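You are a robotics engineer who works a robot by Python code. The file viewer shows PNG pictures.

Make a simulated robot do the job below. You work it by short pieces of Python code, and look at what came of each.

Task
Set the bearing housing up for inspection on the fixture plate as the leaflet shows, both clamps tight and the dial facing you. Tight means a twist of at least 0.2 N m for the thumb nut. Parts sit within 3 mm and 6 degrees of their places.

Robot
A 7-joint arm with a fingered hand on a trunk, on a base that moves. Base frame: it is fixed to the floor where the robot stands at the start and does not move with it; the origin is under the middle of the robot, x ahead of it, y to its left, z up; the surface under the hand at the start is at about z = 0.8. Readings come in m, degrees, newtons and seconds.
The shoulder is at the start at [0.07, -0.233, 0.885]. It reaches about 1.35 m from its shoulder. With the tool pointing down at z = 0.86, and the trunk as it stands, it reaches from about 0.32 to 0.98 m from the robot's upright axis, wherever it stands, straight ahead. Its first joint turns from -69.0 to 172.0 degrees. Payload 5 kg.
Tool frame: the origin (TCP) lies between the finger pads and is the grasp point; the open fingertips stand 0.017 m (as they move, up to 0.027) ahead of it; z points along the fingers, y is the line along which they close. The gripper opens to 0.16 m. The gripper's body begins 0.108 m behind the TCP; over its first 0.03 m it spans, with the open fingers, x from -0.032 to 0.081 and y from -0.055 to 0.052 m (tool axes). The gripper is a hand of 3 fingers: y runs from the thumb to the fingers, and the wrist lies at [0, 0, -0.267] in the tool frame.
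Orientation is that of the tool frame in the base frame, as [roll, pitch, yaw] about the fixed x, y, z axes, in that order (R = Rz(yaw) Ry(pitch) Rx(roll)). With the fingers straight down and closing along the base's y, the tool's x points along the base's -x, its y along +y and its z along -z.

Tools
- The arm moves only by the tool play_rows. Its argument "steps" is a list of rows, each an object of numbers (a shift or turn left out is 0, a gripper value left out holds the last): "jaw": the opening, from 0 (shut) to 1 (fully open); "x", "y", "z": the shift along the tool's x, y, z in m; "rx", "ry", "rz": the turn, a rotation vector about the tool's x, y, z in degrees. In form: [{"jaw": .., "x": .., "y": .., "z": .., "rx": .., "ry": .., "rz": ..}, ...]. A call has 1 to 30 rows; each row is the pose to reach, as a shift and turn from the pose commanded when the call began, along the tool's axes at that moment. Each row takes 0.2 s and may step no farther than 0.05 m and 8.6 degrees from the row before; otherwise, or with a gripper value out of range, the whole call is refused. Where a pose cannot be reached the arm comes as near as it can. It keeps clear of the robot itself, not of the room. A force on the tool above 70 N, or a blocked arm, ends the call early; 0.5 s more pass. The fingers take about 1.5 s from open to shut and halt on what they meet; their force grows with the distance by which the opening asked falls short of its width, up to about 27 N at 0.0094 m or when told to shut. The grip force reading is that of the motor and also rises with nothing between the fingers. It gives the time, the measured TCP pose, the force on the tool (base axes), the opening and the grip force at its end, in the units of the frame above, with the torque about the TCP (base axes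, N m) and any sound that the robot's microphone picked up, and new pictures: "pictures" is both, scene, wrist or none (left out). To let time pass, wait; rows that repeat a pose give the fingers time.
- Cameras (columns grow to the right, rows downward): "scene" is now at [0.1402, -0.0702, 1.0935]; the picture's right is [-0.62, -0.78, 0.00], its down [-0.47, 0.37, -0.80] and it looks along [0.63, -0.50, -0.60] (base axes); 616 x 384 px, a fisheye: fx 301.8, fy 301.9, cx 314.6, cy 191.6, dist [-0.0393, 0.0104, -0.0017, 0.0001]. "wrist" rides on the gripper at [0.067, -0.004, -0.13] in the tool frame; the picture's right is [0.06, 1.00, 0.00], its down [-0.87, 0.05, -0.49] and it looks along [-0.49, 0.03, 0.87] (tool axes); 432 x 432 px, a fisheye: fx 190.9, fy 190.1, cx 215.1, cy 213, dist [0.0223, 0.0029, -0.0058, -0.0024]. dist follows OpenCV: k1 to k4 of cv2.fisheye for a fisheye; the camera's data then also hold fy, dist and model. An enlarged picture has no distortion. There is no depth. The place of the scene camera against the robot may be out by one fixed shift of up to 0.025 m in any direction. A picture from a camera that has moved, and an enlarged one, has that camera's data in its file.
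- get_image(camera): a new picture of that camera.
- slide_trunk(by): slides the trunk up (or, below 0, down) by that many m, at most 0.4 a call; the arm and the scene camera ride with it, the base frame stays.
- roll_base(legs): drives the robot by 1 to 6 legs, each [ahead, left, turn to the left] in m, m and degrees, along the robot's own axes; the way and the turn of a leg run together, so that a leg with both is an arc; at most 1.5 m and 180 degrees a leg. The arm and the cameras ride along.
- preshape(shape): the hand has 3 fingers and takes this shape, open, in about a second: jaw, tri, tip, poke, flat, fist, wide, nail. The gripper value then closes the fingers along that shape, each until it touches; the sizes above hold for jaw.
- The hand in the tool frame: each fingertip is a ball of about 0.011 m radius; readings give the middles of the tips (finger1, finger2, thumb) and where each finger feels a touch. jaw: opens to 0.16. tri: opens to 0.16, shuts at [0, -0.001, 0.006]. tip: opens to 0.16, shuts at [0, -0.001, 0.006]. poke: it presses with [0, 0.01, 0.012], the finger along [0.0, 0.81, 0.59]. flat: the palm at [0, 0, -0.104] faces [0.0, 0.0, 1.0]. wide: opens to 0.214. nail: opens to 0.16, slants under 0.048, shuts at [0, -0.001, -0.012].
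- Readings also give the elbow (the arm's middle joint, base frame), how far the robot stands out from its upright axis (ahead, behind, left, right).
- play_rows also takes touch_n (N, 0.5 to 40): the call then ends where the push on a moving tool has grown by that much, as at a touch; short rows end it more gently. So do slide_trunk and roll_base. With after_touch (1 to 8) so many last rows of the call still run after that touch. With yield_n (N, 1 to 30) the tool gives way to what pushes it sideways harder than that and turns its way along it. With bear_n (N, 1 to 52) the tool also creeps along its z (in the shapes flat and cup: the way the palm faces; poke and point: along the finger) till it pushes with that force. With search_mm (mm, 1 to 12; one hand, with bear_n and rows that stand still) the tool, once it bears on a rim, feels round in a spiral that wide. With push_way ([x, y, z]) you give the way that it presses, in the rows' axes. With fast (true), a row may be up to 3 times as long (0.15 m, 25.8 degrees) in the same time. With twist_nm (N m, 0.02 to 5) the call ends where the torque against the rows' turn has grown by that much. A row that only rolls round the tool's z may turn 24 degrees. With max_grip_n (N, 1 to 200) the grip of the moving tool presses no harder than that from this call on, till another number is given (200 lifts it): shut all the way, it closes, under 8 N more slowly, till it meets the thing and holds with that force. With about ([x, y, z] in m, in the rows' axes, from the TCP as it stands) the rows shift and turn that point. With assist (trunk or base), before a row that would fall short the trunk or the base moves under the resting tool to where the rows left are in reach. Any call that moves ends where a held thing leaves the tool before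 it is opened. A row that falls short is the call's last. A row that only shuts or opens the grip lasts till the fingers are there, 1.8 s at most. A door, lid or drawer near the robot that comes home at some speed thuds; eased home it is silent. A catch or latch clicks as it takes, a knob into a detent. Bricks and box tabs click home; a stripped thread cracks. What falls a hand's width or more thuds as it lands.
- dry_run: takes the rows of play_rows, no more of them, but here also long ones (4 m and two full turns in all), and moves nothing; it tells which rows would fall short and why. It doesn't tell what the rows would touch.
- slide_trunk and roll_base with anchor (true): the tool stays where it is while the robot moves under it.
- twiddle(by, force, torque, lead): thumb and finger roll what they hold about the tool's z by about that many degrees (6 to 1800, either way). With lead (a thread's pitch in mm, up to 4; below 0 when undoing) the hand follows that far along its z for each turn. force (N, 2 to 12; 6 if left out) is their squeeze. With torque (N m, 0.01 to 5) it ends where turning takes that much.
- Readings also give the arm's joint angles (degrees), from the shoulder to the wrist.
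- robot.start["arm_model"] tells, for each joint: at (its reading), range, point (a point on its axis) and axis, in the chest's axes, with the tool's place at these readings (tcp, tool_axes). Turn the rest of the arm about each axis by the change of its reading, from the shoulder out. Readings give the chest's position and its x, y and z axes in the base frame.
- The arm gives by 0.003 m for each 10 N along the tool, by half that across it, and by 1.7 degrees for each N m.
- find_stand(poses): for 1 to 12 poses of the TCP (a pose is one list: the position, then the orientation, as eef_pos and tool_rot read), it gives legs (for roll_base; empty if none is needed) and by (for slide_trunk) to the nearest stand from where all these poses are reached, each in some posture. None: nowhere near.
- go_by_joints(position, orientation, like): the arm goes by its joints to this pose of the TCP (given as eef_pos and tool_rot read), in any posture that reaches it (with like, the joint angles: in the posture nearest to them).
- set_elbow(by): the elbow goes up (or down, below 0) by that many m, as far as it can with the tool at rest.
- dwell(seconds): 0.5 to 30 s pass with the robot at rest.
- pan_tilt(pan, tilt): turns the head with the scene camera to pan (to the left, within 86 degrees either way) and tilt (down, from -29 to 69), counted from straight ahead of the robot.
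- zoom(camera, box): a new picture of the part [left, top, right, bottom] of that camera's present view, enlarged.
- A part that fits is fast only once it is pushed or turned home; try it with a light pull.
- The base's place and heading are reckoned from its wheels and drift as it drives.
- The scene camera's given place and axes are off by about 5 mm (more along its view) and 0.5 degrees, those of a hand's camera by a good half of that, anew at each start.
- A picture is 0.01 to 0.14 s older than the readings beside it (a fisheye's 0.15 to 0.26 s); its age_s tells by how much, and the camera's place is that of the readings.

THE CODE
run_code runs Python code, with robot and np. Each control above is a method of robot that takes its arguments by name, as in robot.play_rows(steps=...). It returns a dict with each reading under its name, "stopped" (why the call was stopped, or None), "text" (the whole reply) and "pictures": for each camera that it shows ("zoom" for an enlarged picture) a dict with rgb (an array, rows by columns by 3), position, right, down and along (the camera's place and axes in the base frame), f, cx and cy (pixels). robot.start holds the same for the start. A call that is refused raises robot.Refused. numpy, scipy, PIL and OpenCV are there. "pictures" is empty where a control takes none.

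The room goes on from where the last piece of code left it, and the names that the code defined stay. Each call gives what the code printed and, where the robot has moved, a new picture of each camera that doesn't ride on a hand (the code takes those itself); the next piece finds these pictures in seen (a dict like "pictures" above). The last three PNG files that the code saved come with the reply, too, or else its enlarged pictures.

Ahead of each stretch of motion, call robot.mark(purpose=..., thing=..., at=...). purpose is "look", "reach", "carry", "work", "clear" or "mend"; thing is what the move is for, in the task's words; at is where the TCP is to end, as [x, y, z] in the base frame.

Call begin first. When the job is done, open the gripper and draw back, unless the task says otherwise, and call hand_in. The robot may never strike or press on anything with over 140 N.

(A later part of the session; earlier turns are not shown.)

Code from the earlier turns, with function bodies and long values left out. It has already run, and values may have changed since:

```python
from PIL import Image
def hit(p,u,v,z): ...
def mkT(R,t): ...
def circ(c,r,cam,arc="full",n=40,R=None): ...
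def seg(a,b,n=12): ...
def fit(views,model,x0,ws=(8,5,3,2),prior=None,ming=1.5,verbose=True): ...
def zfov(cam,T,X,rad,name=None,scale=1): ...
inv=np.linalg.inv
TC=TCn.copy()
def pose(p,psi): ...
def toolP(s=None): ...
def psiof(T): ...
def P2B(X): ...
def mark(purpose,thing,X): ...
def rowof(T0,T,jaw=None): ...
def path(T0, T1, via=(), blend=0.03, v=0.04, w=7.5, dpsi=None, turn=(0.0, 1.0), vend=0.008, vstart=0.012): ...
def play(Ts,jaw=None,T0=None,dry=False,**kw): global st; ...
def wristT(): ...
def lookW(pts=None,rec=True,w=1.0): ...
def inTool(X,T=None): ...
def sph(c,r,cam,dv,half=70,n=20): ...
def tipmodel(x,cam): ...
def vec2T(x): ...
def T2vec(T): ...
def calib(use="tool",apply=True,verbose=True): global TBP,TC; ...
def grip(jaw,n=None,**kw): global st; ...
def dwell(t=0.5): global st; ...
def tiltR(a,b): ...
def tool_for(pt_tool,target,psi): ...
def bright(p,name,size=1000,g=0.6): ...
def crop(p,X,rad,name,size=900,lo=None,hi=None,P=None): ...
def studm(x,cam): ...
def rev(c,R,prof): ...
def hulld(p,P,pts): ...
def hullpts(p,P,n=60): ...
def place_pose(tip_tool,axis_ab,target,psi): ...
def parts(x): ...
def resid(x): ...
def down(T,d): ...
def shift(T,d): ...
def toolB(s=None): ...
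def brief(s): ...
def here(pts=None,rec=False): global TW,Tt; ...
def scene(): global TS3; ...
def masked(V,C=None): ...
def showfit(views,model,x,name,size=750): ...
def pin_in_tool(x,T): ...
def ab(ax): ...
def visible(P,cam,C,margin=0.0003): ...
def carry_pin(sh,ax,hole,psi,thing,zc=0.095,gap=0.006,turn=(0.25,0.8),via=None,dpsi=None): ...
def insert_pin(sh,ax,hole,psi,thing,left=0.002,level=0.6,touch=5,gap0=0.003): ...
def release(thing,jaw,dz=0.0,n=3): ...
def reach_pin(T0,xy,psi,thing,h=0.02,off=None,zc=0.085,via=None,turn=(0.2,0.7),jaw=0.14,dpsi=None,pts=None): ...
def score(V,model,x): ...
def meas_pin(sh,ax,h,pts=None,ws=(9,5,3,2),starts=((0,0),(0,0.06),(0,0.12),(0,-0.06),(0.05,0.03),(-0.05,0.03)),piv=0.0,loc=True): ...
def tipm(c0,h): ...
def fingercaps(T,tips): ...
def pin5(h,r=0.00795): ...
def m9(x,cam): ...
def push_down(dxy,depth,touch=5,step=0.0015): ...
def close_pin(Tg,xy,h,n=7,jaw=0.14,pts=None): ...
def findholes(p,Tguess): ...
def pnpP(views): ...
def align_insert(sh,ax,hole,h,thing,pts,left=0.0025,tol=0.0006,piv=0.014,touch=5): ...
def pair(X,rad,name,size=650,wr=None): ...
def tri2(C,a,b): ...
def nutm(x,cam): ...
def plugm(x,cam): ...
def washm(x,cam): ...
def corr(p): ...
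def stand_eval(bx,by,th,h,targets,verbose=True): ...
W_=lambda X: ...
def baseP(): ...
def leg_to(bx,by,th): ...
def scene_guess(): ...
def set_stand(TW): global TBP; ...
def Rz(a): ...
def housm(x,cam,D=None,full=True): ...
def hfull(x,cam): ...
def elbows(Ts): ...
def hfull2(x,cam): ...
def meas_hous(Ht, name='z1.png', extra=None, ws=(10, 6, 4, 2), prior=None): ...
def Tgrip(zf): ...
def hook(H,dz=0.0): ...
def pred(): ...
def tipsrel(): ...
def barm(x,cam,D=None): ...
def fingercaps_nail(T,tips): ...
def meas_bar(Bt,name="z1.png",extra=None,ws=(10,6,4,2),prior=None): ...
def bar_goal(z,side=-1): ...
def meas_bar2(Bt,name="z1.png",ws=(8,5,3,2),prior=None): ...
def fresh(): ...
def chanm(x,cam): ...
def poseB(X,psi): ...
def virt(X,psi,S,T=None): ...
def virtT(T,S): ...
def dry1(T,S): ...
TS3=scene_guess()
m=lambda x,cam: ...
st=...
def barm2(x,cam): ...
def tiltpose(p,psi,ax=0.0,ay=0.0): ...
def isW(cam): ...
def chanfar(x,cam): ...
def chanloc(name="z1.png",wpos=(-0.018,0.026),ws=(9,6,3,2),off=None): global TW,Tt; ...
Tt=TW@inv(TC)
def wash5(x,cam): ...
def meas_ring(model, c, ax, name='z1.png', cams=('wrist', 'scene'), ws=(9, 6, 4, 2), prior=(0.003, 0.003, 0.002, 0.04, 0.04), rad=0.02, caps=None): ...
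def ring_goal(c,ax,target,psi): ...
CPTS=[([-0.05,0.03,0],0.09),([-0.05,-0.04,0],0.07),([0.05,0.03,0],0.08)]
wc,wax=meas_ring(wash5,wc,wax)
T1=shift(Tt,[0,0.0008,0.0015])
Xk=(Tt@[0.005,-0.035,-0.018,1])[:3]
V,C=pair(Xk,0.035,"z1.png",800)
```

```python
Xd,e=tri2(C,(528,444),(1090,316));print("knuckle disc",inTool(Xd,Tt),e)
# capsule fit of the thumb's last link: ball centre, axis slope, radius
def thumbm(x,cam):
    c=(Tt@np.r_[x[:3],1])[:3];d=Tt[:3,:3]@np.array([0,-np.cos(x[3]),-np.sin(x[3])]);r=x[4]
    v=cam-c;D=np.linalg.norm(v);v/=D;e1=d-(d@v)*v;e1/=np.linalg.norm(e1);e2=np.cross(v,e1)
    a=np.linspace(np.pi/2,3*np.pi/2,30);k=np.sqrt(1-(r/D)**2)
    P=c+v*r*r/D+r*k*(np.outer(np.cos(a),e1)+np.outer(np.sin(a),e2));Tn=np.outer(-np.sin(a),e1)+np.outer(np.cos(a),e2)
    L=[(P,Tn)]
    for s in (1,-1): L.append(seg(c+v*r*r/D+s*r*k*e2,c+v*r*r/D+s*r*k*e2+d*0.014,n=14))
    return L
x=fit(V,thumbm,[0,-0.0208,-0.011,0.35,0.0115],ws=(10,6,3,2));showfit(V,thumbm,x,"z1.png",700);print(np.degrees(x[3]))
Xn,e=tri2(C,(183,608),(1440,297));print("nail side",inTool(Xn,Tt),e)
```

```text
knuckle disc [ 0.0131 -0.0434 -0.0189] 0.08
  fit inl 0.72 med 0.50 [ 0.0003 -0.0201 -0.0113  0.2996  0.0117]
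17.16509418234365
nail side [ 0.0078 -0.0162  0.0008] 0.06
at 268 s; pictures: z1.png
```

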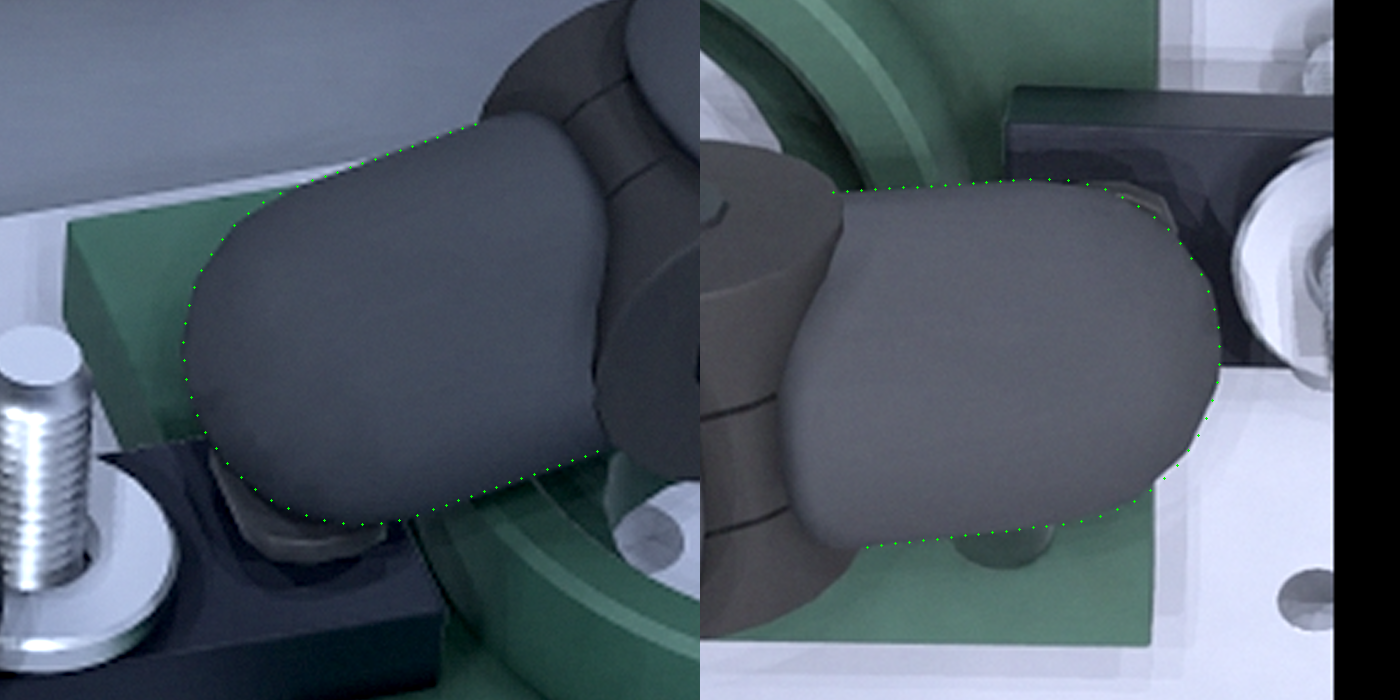

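```python
mark("reach","washer",[0.1115,-0.160,0.011])
Th=pose([0.1115,-0.160,0.030],91)
p0=Tt[:3,3]
Ts=path(Tt,Th,via=[[p0[0],p0[1],0.105],[0.09,-0.13,0.105],[0.1115,-0.160,0.075]],blend=0.035,v=0.035,vstart=0.006,vend=0.004,turn=(0.15,0.8))
jaws=[None]*3+[0.435]*(len(Ts)-3)
play(Ts,jaws,T0=Tt);dwell();print(st["fingertips"])
fresh();scene();TW=wristT();Tt=toolP()
V,C=pair([0.155,-0.17,0.0],0.045,"z1.png",800)
```

```text
t 272.4 P [ 0.1121 -0.1585  0.0289] psi 91.1 tilt [0.1  0.42] F [-0.3  0.8  0.2] M [-0.   -0.01 -0.01] w 0.0695 grip 0.1 q [ 152   43 -129  124  -73   39  -28] STOP: None
t 272.9 P [ 0.1122 -0.1584  0.029 ] psi 91.2 tilt [0.13 0.42] F [ 0.3 -0.3  0.1] M [-0.01  0.01  0.03] w 0.0695 grip 0.1 q [ 152   43 -129  124  -73   39  -28] STOP: None
[[0.0149, 0.0445, 0.0039], [-0.0151, 0.0449, 0.0053], [0.0002, -0.0456, 0.0021]]
scene located: rms mm 0.080 n 23
at 273 s; pictures: scene, z1.png
```

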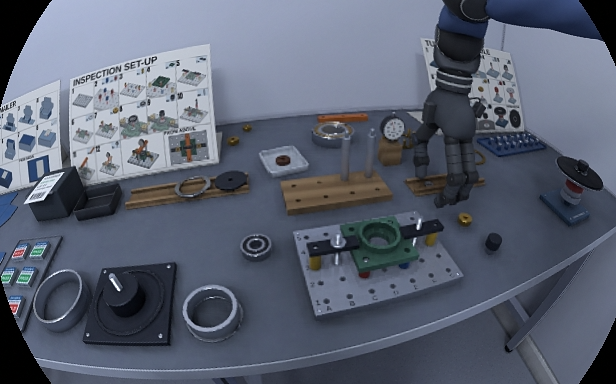

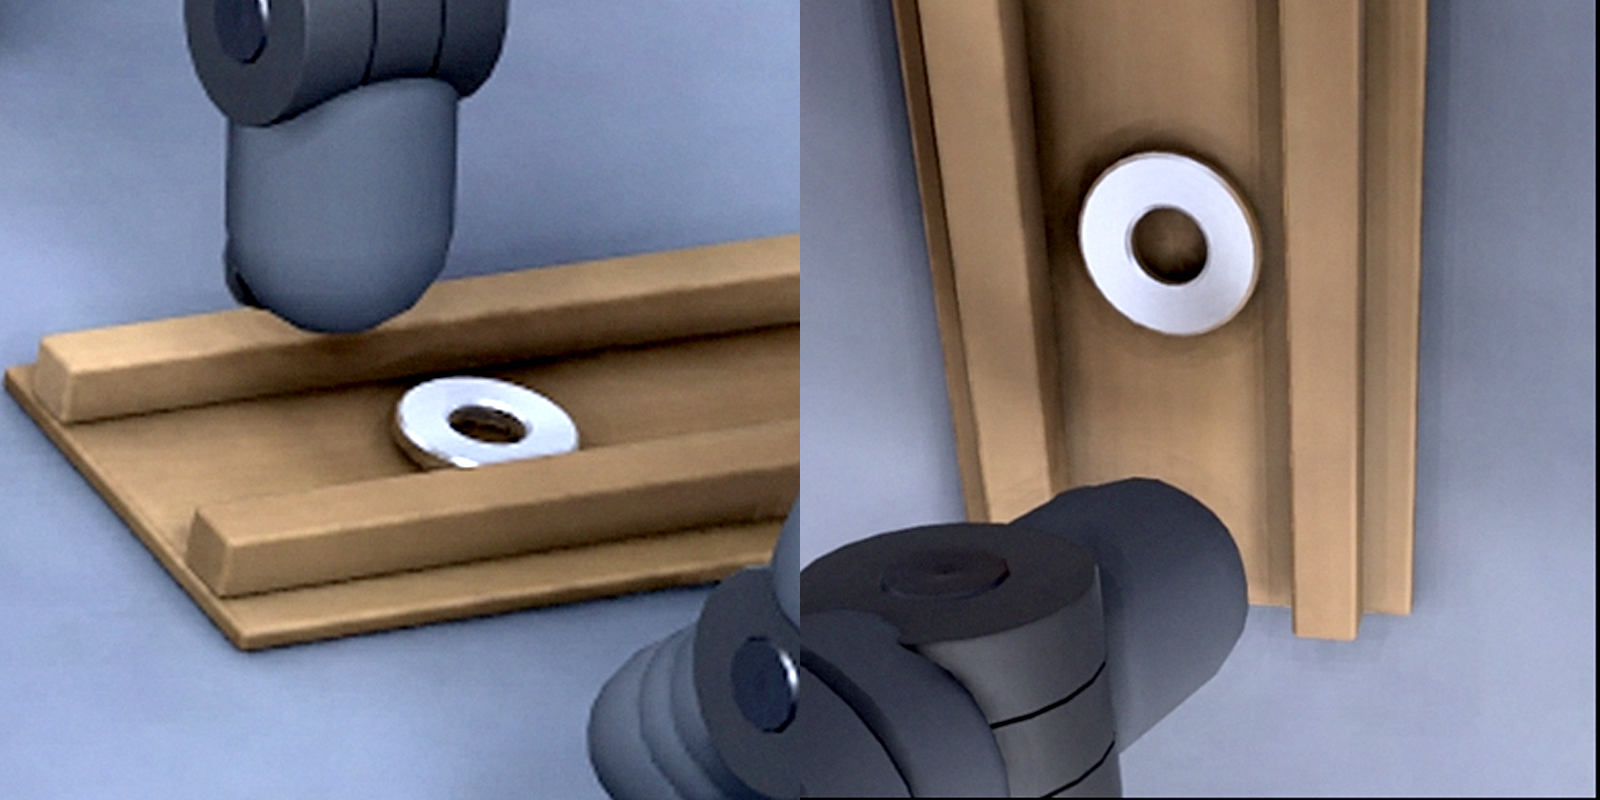

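```python
def channear(x,cam):
    x0,y0,z0,yaw=x[:4];R=Rz(yaw);W_=lambda v:np.array([x0,y0,z0])+R@np.array(v,float);wi,wo,wb=0.014,0.022,0.0285;zf=-0.008
    L=[seg(W_([a,-l0,z]),W_([a,-l,z]),n=40) for a,z,l0,l in [(wo,0,0.015,0.07),(wi,0,0.015,0.07),(-wi,0,0.001,0.07),(-wo,0,0.001,0.07),(-wb,zf,0.001,0.07)]]
    L+=[seg(W_([-wo,0,0]),W_([-wi,0,0]),n=10),seg(W_([-wb,0,zf]),W_([-wo-0.001,0,zf]),n=6)]
    c=W_([x[4],x[5],-0.005]);L+=[circ(c,0.0098,cam,"far"),circ(c,0.0046,cam,"near"),circ(c-[0,0,0.0028],0.0099,cam,"near")]
    return L
x=fit([V[1]],channear,[0.1598,-0.140,-0.0031,0,-0.0005,-0.0455],ws=(14,9,5,3,2),prior=[0.003,0.003,0.002,0.02,0.001,0.001]);showfit([V[1]],channear,x,"z1.png",800)
D=mkT(np.eye(3),[0.1598,-0.140,-0.0031])@inv(mkT(Rz(x[3]),x[:3]));TW=D@TW;Tt=TW@inv(TC);offW=Tt[:3,3]-toolP()[:3,3];print(Tt[:3,3],psiof(Tt),offW)
V2=[zfov("scene",TS3,(Tt@[0,-0.0456,0.003,1])[:3],0.035),zfov("wrist",TW,(Tt@[0,-0.0456,0.003,1])[:3],0.03)]
x=fit(V2,thumbm,[0,-0.0456,0.0035,1.05,0.0117],ws=(10,6,3,2),prior=[0.002,0.002,0.002,0.2,0.0003]);showfit(V2,thumbm,x,"z2.png",700);print(np.degrees(x[3]))
```

```text
fit inl 0.70 med 0.42 [ 0.1601 -0.1395 -0.0029  0.002  -0.0002 -0.0453]
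[ 0.1119 -0.1588  0.0287] 91.04292687067162 [-0.0003 -0.0004 -0.0002]
  fit inl 0.84 med 0.29 [ 0.     -0.0452  0.0051  1.2528  0.0118]
71.77831617901334
at 273 s; pictures: z1.png, z2.png
```

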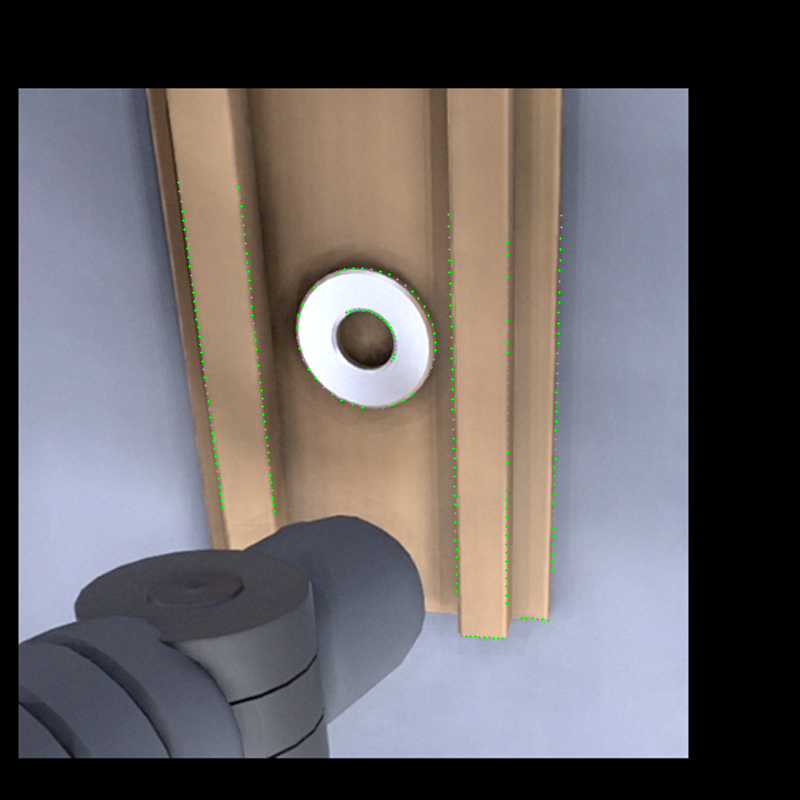

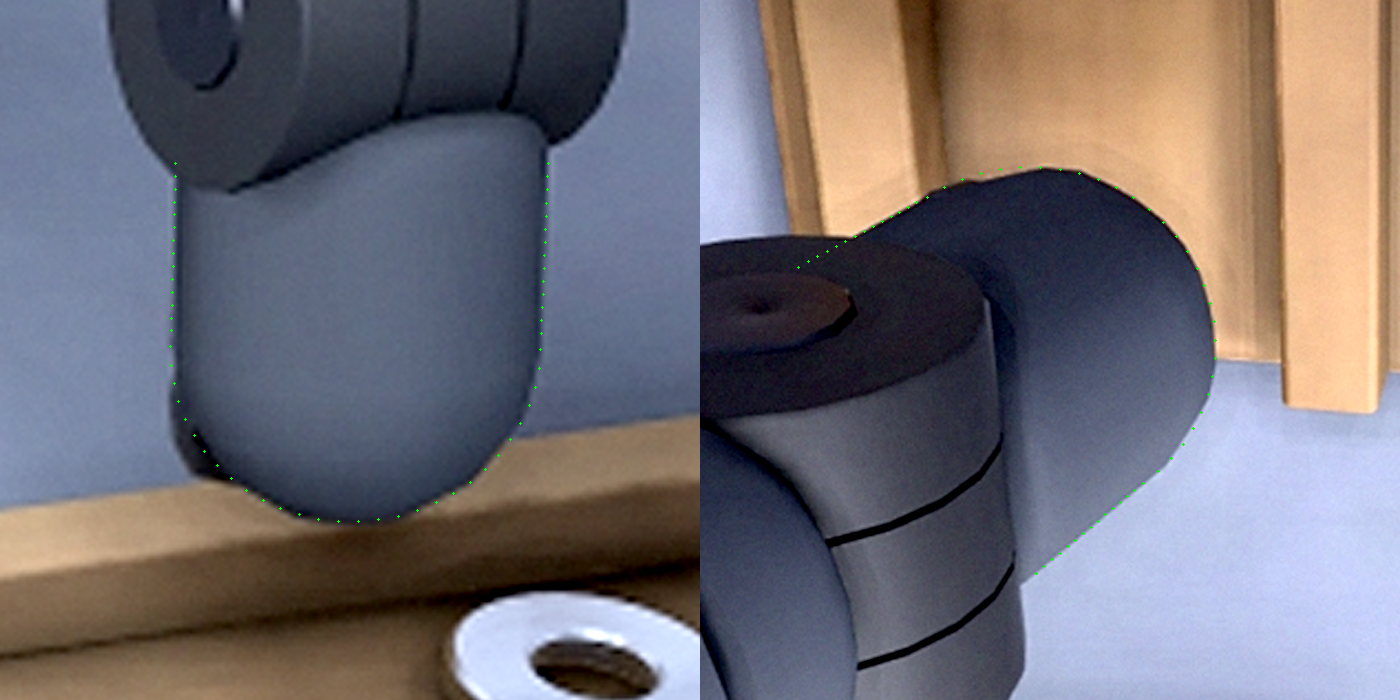

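```python
Tg=tiltpose([0.1565-0.0451,-0.160,0.0125],90,-1)
Ts=path(Tt,Tg,v=0.006,vstart=0.005,vend=0.003)+[shift(Tg,[0,0,-0.001*k]) for k in range(1,7)]
play(Ts,T0=Tt,touch_n=1.8);dwell();print(st["fingertips"])
def nearloc():
    global TW,Tt,offW
    fresh();TW=shift(wristT(),offW);Tt=TW@inv(TC);Vw=[zfov("wrist",TW,[0.158,-0.175,0],0.045)]
    x=fit(Vw,channear,[0.1598,-0.140,-0.0031,0,-0.0002,-0.0453],ws=(12,8,5,3,2),prior=[0.003,0.003,0.002,0.02,0.001,0.001]);showfit(Vw,channear,x,"z1.png",800)
    D=mkT(np.eye(3),[0.1598,-0.140,-0.0031])@inv(mkT(Rz(x[3]),x[:3]));TW=D@TW;Tt=TW@inv(TC);offW=Tt[:3,3]-toolP()[:3,3];print(Tt[:3,3],psiof(Tt),offW,"thumb",(Tt@[0,-0.0452,0.0051,1])[:3])
nearloc();V,C=pair([0.155,-0.17,0.0],0.035,"z2.png",700)
```

```text
t 275.4 P [ 0.1121 -0.1576  0.0085] psi 90.3 tilt [-0.8  -0.14] F [ 0.3 -0.   0.7] M [ 0.   -0.02 -0.01] w 0.0694 grip 0.0 q [ 151   42 -130  125  -72   38  -27] STOP: stopped in row 9: the force on the tool changed by as much as was asked; the commanded pose now lies on the row's line, as far along as the tool got
    ['touch: [-, -, [-0.0054, -0.0515, 0.0159]]']
t 275.9 P [ 0.112  -0.1577  0.0089] psi 90.3 tilt [-0.75 -0.14] F [-0.6  0.2  1.4] M [ 0.   -0.02  0.03] w 0.0697 grip 0.1 q [ 151   42 -130  125  -72   38  -27] STOP: None
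    ['touch: [-, -, [-0.0044, -0.0509, 0.0168]]']
[[0.0149, 0.0445, 0.0039], [-0.0151, 0.0449, 0.0053], [0.0002, -0.0456, 0.0021]]
  fit inl 0.72 med 0.35 [ 0.1602 -0.139  -0.0031  0.0006 -0.0002 -0.0452]
[ 0.1113 -0.159   0.0086] 90.29515678133386 [-0.0007 -0.0013 -0.0003] thumb [ 0.1565 -0.1588  0.0029]
at 276 s; pictures: scene, z1.png, z2.png
```

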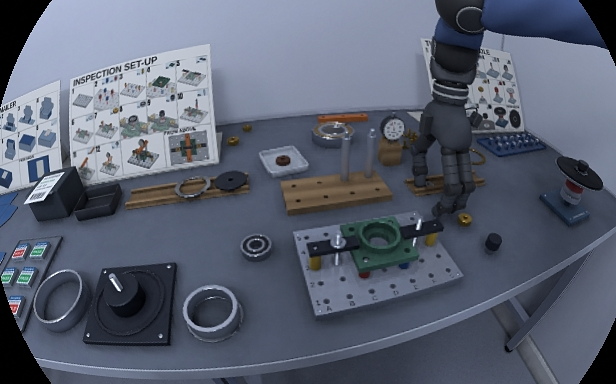

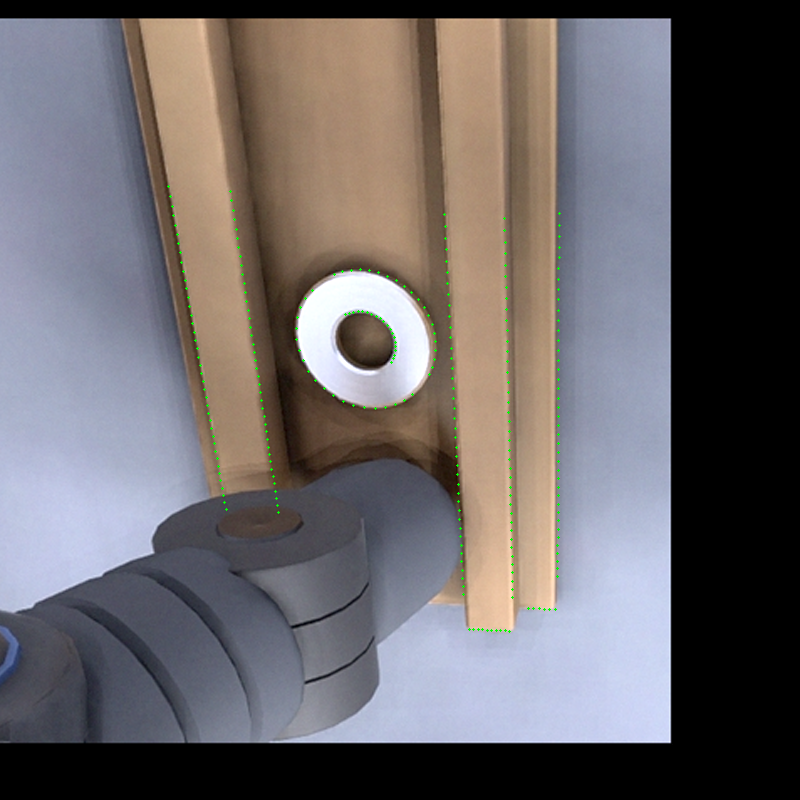

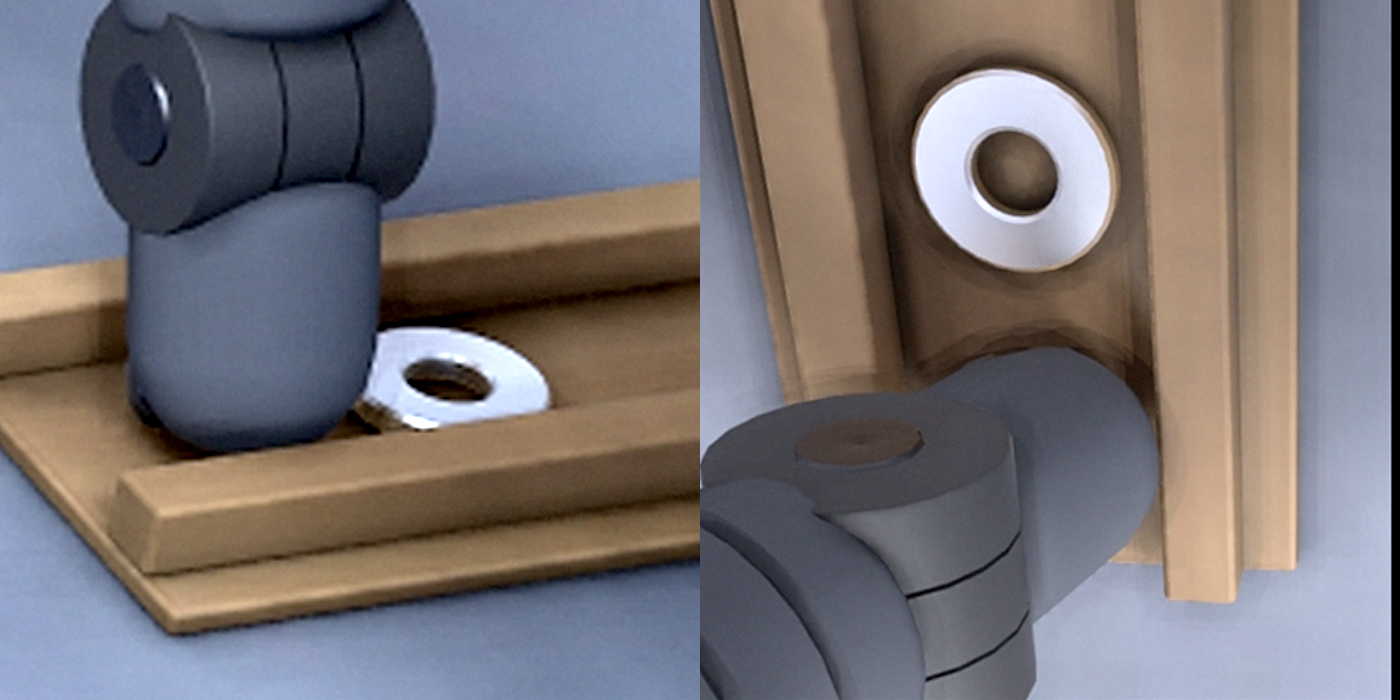

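```python
mark("work","washer",[0.1113,-0.348,0.006])
T1=shift(Tt,[0.0003,0,0.0007])
Ts=[shift(T1,[0,-y,0]) for y in (0.002,0.006,0.011,0.016,0.021,0.026,0.031,0.036,0.041,0.046,0.051,0.056,0.061,0.066,0.07)]
play(Ts,T0=Tt,touch_n=4);dwell()
fresh();scene();TW=shift(wristT(),offW);Tt=TW@inv(TC)
V,C=pair([0.155,-0.24,0.0],0.04,"z1.png",750)
```

```text
t 279.3 P [ 0.1117 -0.2295  0.009 ] psi 90.3 tilt [-0.87 -0.15] F [-0.5 -1.1  0.1] M [ 0.    0.01 -0.04] w 0.0696 grip 0.0 q [ 153   47 -135  122  -76   36  -37] STOP: None
t 279.8 P [ 0.1117 -0.2293  0.009 ] psi 90.3 tilt [-0.89 -0.23] F [-0.  -0.2  0.2] M [-0.01  0.02  0.02] w 0.0696 grip 0.1 q [ 153   47 -135  122  -76   36  -37] STOP: None
scene located: rms mm 0.046 n 23
at 280 s; pictures: scene, z1.png
```

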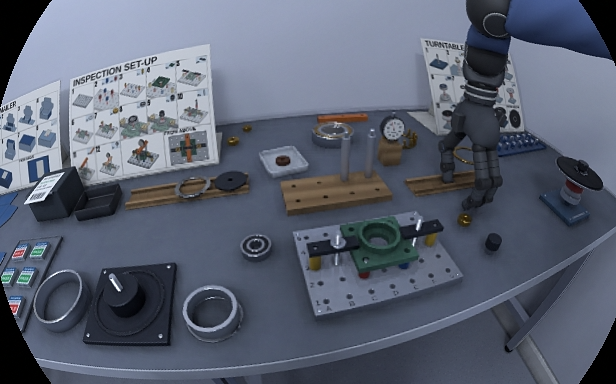

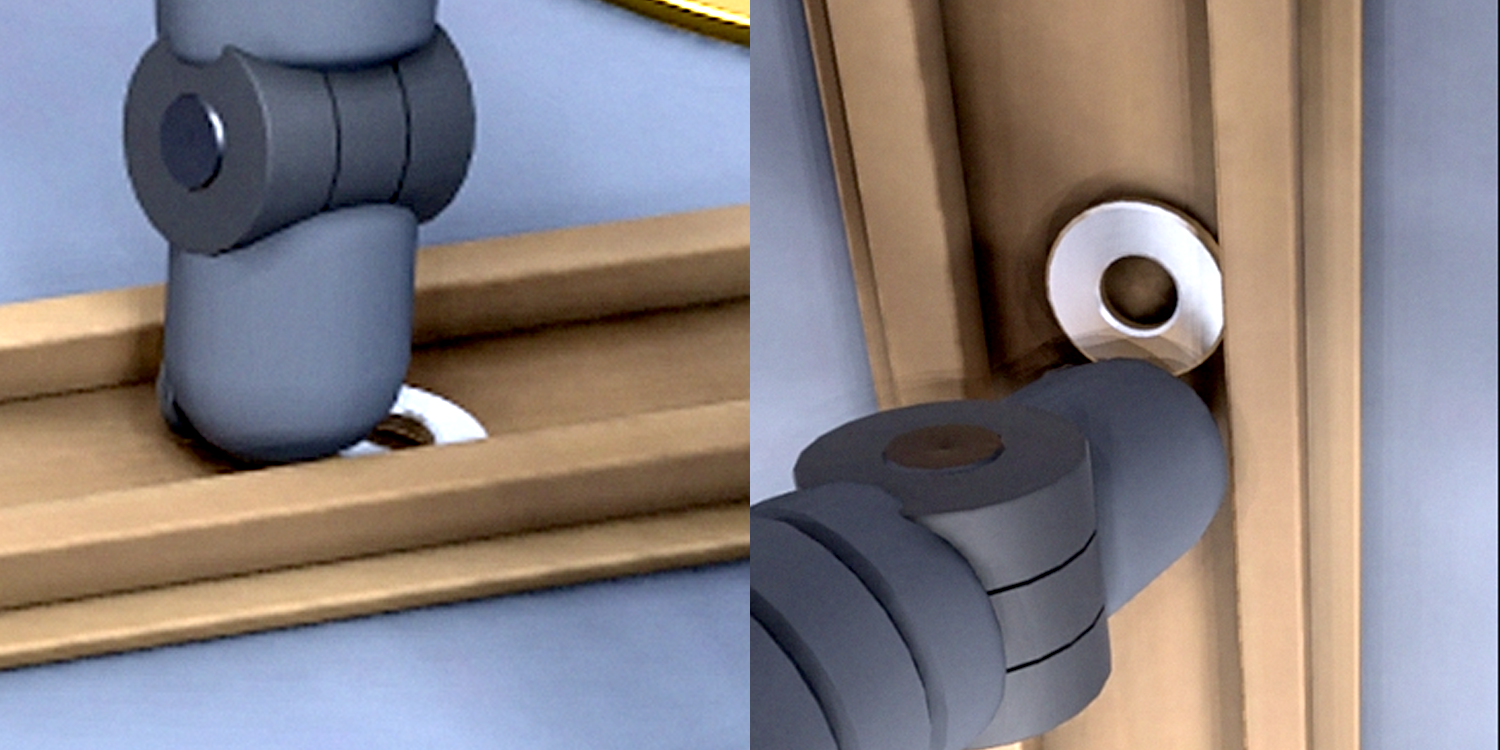

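```python
def chanlong(x,cam):
    x0,y0,z0,yaw=x[:4];R=Rz(yaw);W_=lambda v:np.array([x0,y0,z0])+R@np.array(v,float);wi,wo,wb=0.014,0.022,0.0285;zf=-0.008
    L=[seg(W_([a,0.001,z]),W_([a,l,z]),n=50) for a,z,l in [(wo,0,0.08),(wi,0,0.08),(-wi,0,0.11),(-wo,0,0.11)]]
    L+=[seg(W_([wo,0,0]),W_([wi,0,0]),n=8),seg(W_([-wo,0,0]),W_([-wi,0,0]),n=8)]
    return L
Vw=[zfov("wrist",TW,[0.158,-0.275,0],0.075)]
x=fit(Vw,chanlong,[0.1598,-0.3298,-0.0031,0],ws=(10,6,4,2),prior=[0.003,0.003,0.003,0.02]);showfit(Vw,chanlong,x,"z1.png",900)
D=mkT(np.eye(3),[0.1598,-0.3298,-0.0031])@inv(mkT(Rz(x[3]),x[:3]));TW=D@TW;Tt=TW@inv(TC);offW=Tt[:3,3]-toolP()[:3,3];print(Tt[:3,3],psiof(Tt),offW,"thumb",(Tt@[0,-0.0452,0.0051,1])[:3])
V2=[zfov("scene",TS3,(Tt@[0,-0.0456,0.003,1])[:3],0.035),zfov("wrist",TW,(Tt@[0,-0.0456,0.003,1])[:3],0.03)]
x=fit(V2,thumbm,[0,-0.0452,0.0051,1.25,0.0118],ws=(6,3,2),prior=[0.002,0.002,0.002,0.05,0.0001]);print((Tt@np.r_[x[:3],1])[:3])
```

```text
fit inl 1.00 med 0.12 [ 0.1594 -0.3311 -0.0035  0.0002]
[ 0.1114 -0.2294  0.0092] 90.30544577223965 [-0.0002 -0.      0.0002] thumb [ 0.1566 -0.2292  0.0034]
  fit inl 0.79 med 0.29 [ 0.0001 -0.0454  0.0051  1.2642  0.0119]
[ 0.1568 -0.2293  0.0034]
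at 280 s; pictures: z1.png
```

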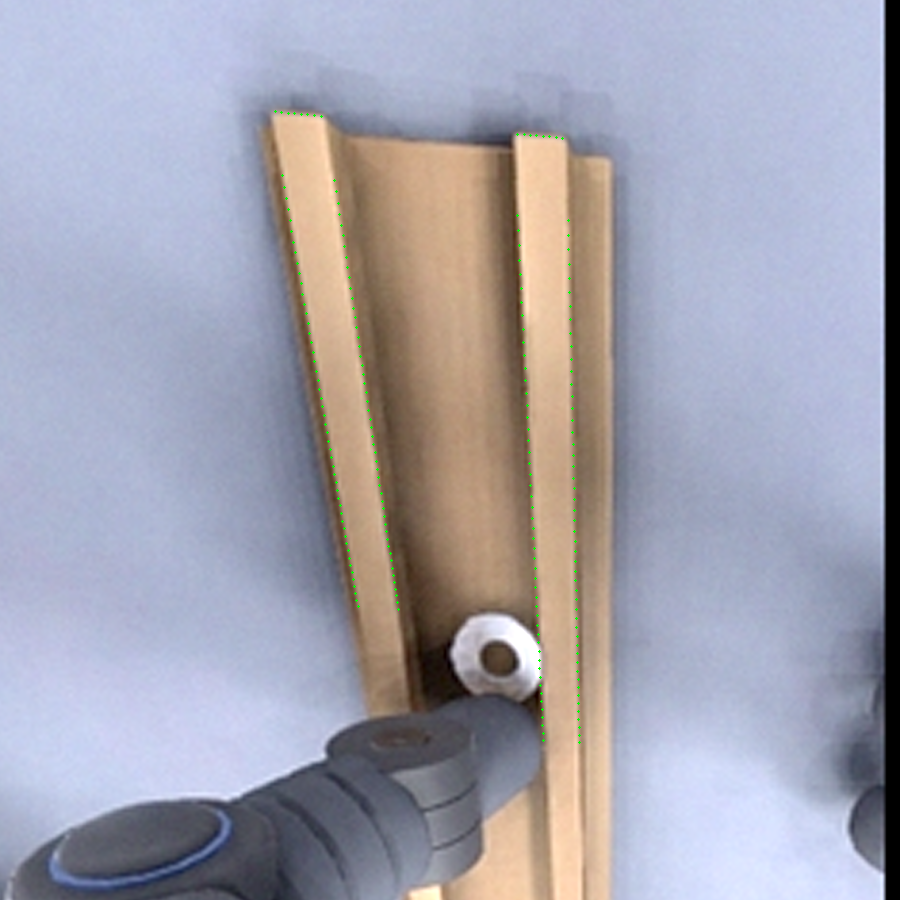

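```python
rows=[(0.006,0,0),(0.018,0,0),(0.038,0,0),(0.068,0,0),(0.104,0,0),(0.130,0,0),(0.136,0.016,0.006),(0.132,0.026,0.020),(0.128,0.026,0.032),(0.126,0.024,0.038)]
Ts=[shift(Tt,[dx,-y,dz]) for y,dz,dx in rows]
Ts[-1]=pose(Ts[-1][:3,3],90);Ts[-2]=pose(Ts[-2][:3,3],90)
jaws=[None]*7+[0.19]*3
play(Ts,T0=Tt,dry=True)
play(Ts,jaws,T0=Tt);dwell();print(st["fingertips"])
fresh();scene();TW=shift(wristT(),offW);Tt=TW@inv(TC)
V,C=pair([0.15,-0.35,-0.01],0.055,"z1.png",750)
```

```text
10 every row is in reach
fingertips at the last pose, as now bent (base frame): [[0.392, -0.331, 0.842], [0.41, -0.307, 0.841], [0.475, -0.373, 0.843]]
t 282.3 P [ 0.1502 -0.3553  0.0338] psi 89.8 tilt [-0.3  -0.21] F [0.1 0.2 0.5] M [-0.02 -0.    0.01] w 0.0338 grip 3.9 q [ 154   49 -143  109  -82   35  -56] STOP: None
t 282.8 P [ 0.1502 -0.3551  0.0338] psi 89.8 tilt [-0.25 -0.2 ] F [-0.3  0.3 -0.1] M [-0.01 -0.02  0.01] w 0.0299 grip 0.1 q [ 155   49 -143  109  -82   35  -56] STOP: None
[[0.0146, 0.0241, -0.0125], [-0.015, 0.0238, -0.0116], [0.0, -0.0263, -0.0138]]
scene located: rms mm 0.081 n 23
at 283 s; pictures: scene, z1.png
```

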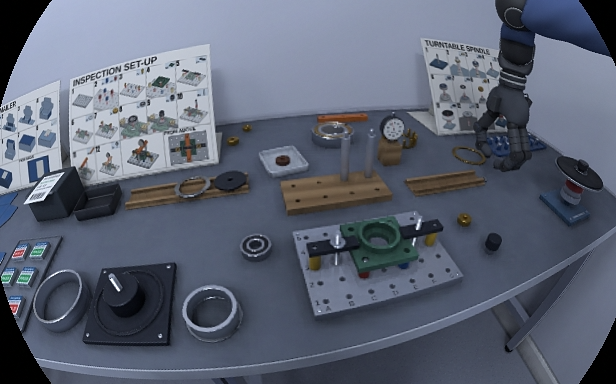

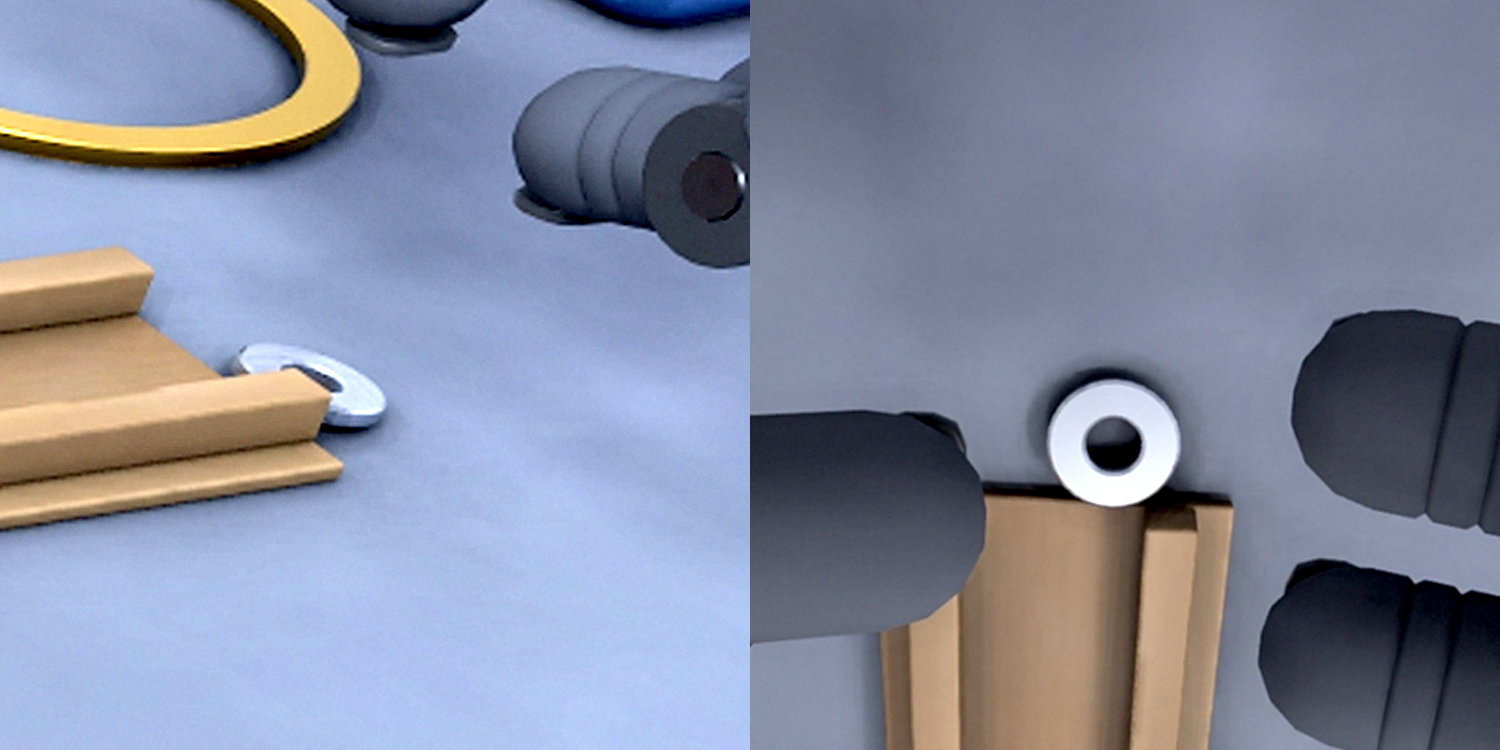

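```python
def chanend(x,cam):
    x0,y0,z0,yaw=x[:4];R=Rz(yaw);W_=lambda v:np.array([x0,y0,z0])+R@np.array(v,float);wi,wo,wb=0.014,0.022,0.0285;zf=-0.008
    L=[seg(W_([a,l0,z]),W_([a,l,z]),n=40) for a,z,l0,l in [(wo,0,0.022,0.07),(wi,0,0.022,0.07),(-wi,0,0.001,0.07),(-wo,0,0.001,0.07)]]
    L+=[seg(W_([-wo,0,0]),W_([-wi,0,0]),n=14),seg(W_([-0.002,0,zf]),W_([0.009,0,zf]),n=14),seg(W_([-wb,0,zf]),W_([-wo,0,zf]),n=8)]
    return L
def endloc(name="z1.png"):
    global TW,Tt,offW
    Vw=masked([zfov("wrist",TW,[0.155,-0.31,0],0.055)],fingercaps_nail(Tt,st["fingertips"]))
    x=fit(Vw,chanend,[0.1598,-0.3298,-0.0031,0],ws=(14,10,6,4,2),prior=[0.003,0.003,0.002,0.02]);showfit(Vw,chanend,x,name,700)
    D=mkT(np.eye(3),[0.1598,-0.3298,-0.0031])@inv(mkT(Rz(x[3]),x[:3]));TW=D@TW;Tt=TW@inv(TC);offW=Tt[:3,3]-toolP()[:3,3];print("tool",Tt[:3,3],psiof(Tt),offW)
endloc()
Vw=[zfov("wrist",TW,[0.1515,-0.339,-0.009],0.02)]
cc=hit(crop(Vw[0],[0.1515,-0.339,-0.009],0.02,None),450,450,-0.009)
x=fit(Vw,wash5,[0.1515,-0.3395,-0.0093,0,-0.14],ws=(20,12,7,4,2),prior=[0.003,0.003,0.0003,0.01,0.01]);showfit(Vw,wash5,x,"z2.png",600)
ims=[];NC={}
for k,t in enumerate(st["fingertips"]):
    X=(Tt@np.r_[np.array(t)+[0.005,0,0.012],1])[:3];p=zfov("wrist",TW,X,0.016)
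    G=np.array([(Tt@[t[0]+a,t[1]+b,0.0005,1])[:3] for a in np.arange(0,0.0101,0.001) for b in np.arange(-0.01,0.0101,0.002)])
    G=np.array([(Tt@[t[0]+a,t[1]+b,0.0005,1])[:3] for a in (0.004,0.006,0.008,0.01) for b in np.arange(-0.01,0.0101,0.002)])
    NC[k]=crop(p,X,0.016,None,530,P=G);ims.append(NC[k]["rgb"])
Image.fromarray(np.hstack(ims)).save("z3.png")
```

```text
fit inl 0.97 med 0.41 [ 0.1601 -0.3283 -0.0038 -0.0015]
tool [ 0.1497 -0.3566  0.0347] 89.84416502555847 [-0.0005 -0.0015  0.0009]
  fit inl 0.84 med 0.41 [ 0.1511 -0.3381 -0.0138  0.0039 -0.151 ]
at 283 s; pictures: z1.png, z2.png, z3.png
```

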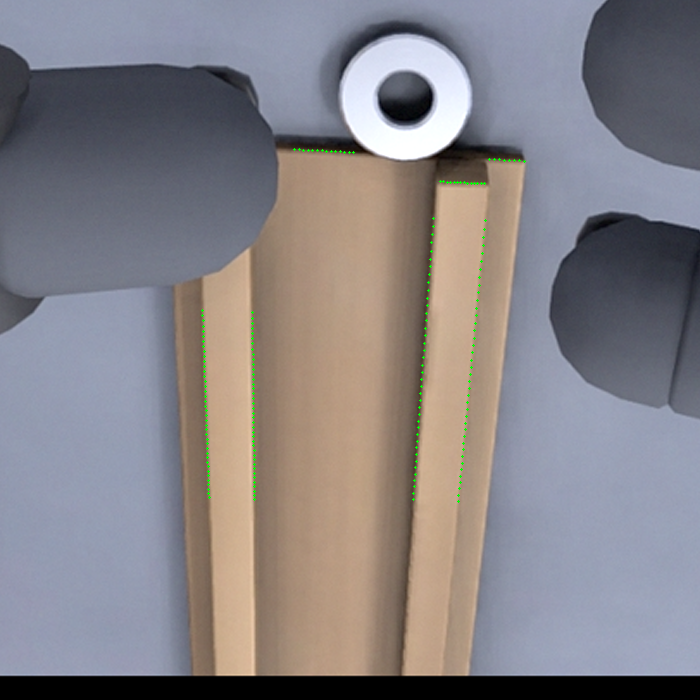

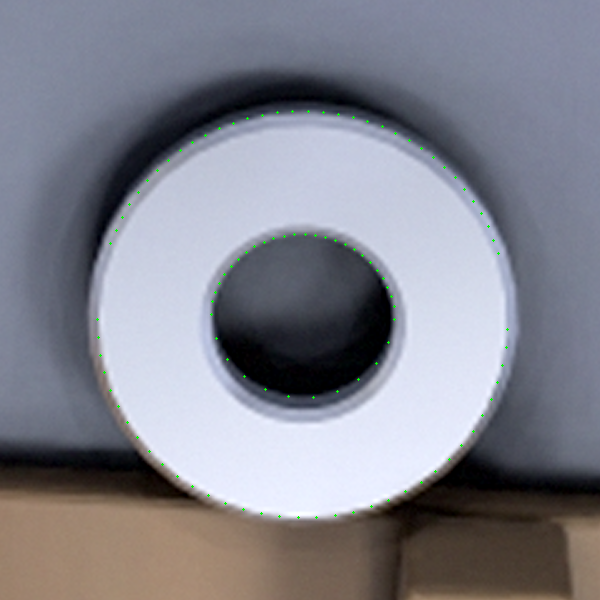

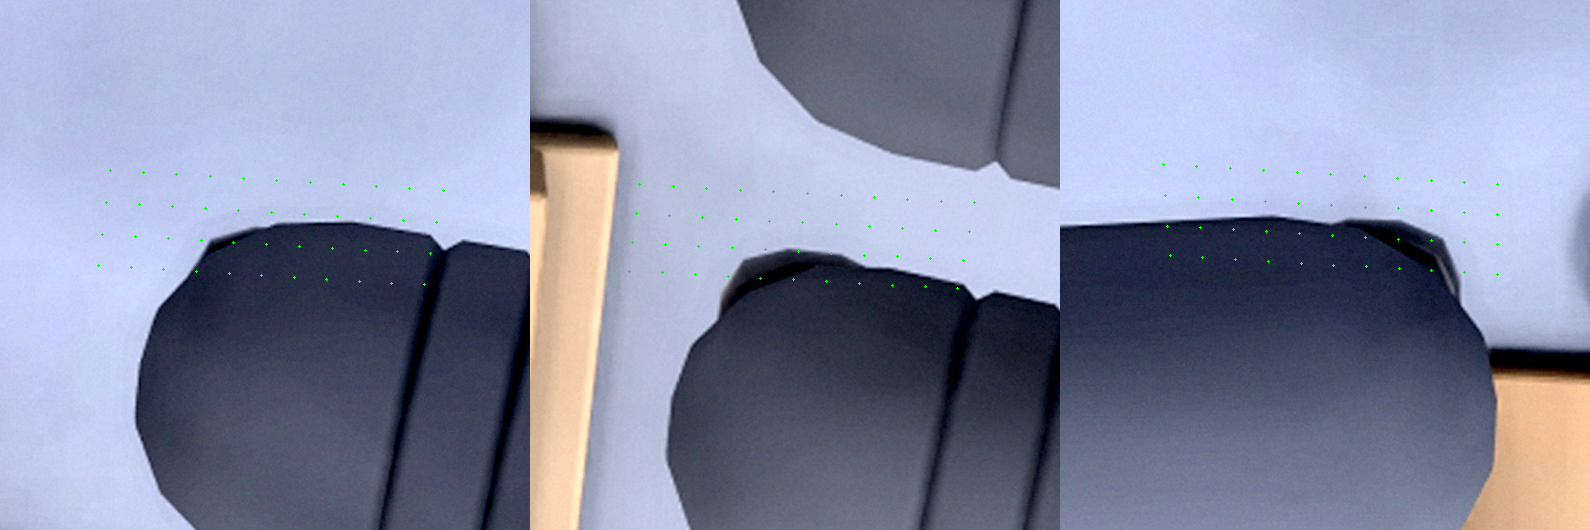

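```python
mark("reach","washer",[0.1396,-0.3412,-0.0125])
Tg=pose([0.1396,-0.3415,0.002],85)
Ts=path(Tt,Tg,v=0.009,vstart=0.006,vend=0.003,turn=(0,0.7));play(Ts,0.275,T0=Tt);dwell();print(st["fingertips"])
fresh();TW=shift(wristT(),offW);Tt=TW@inv(TC);endloc()
for t in st["fingertips"]: print((Tt@np.r_[np.array(t)+[0,0,0.0015],1])[:3])
scene();V,C=pair([0.145,-0.34,-0.005],0.05,"z2.png",750)
```

```text
t 284.2 P [ 0.139  -0.3404  0.0009] psi 85.1 tilt [0.05 0.24] F [ 0.3 -0.  -0.3] M [ 0.03 -0.03  0.  ] w 0.0468 grip 0.2 q [ 154   51 -142  113  -80   33  -47] STOP: None
t 284.7 P [ 0.1391 -0.3405  0.0009] psi 85.1 tilt [0.06 0.29] F [ 0.  -0.2 -0.1] M [-0.04 -0.03  0.  ] w 0.0468 grip 0.0 q [ 154   51 -142  113  -80   33  -47] STOP: None
[[0.0156, 0.0315, -0.012], [-0.0147, 0.0317, -0.0119], [0.0, -0.0349, -0.0142]]
  fit inl 0.84 med 0.37 [ 0.1599 -0.3294 -0.0036 -0.0005]
tool [ 0.1384 -0.3424  0.0023] 85.11662449613753 [-0.0006 -0.002   0.0014]
[ 0.1057 -0.3554  0.0127]
[ 0.1081 -0.3252  0.0128]
[ 0.1732 -0.3455  0.0151]
scene located: rms mm 0.059 n 24
at 285 s; pictures: scene, z1.png, z2.png
```

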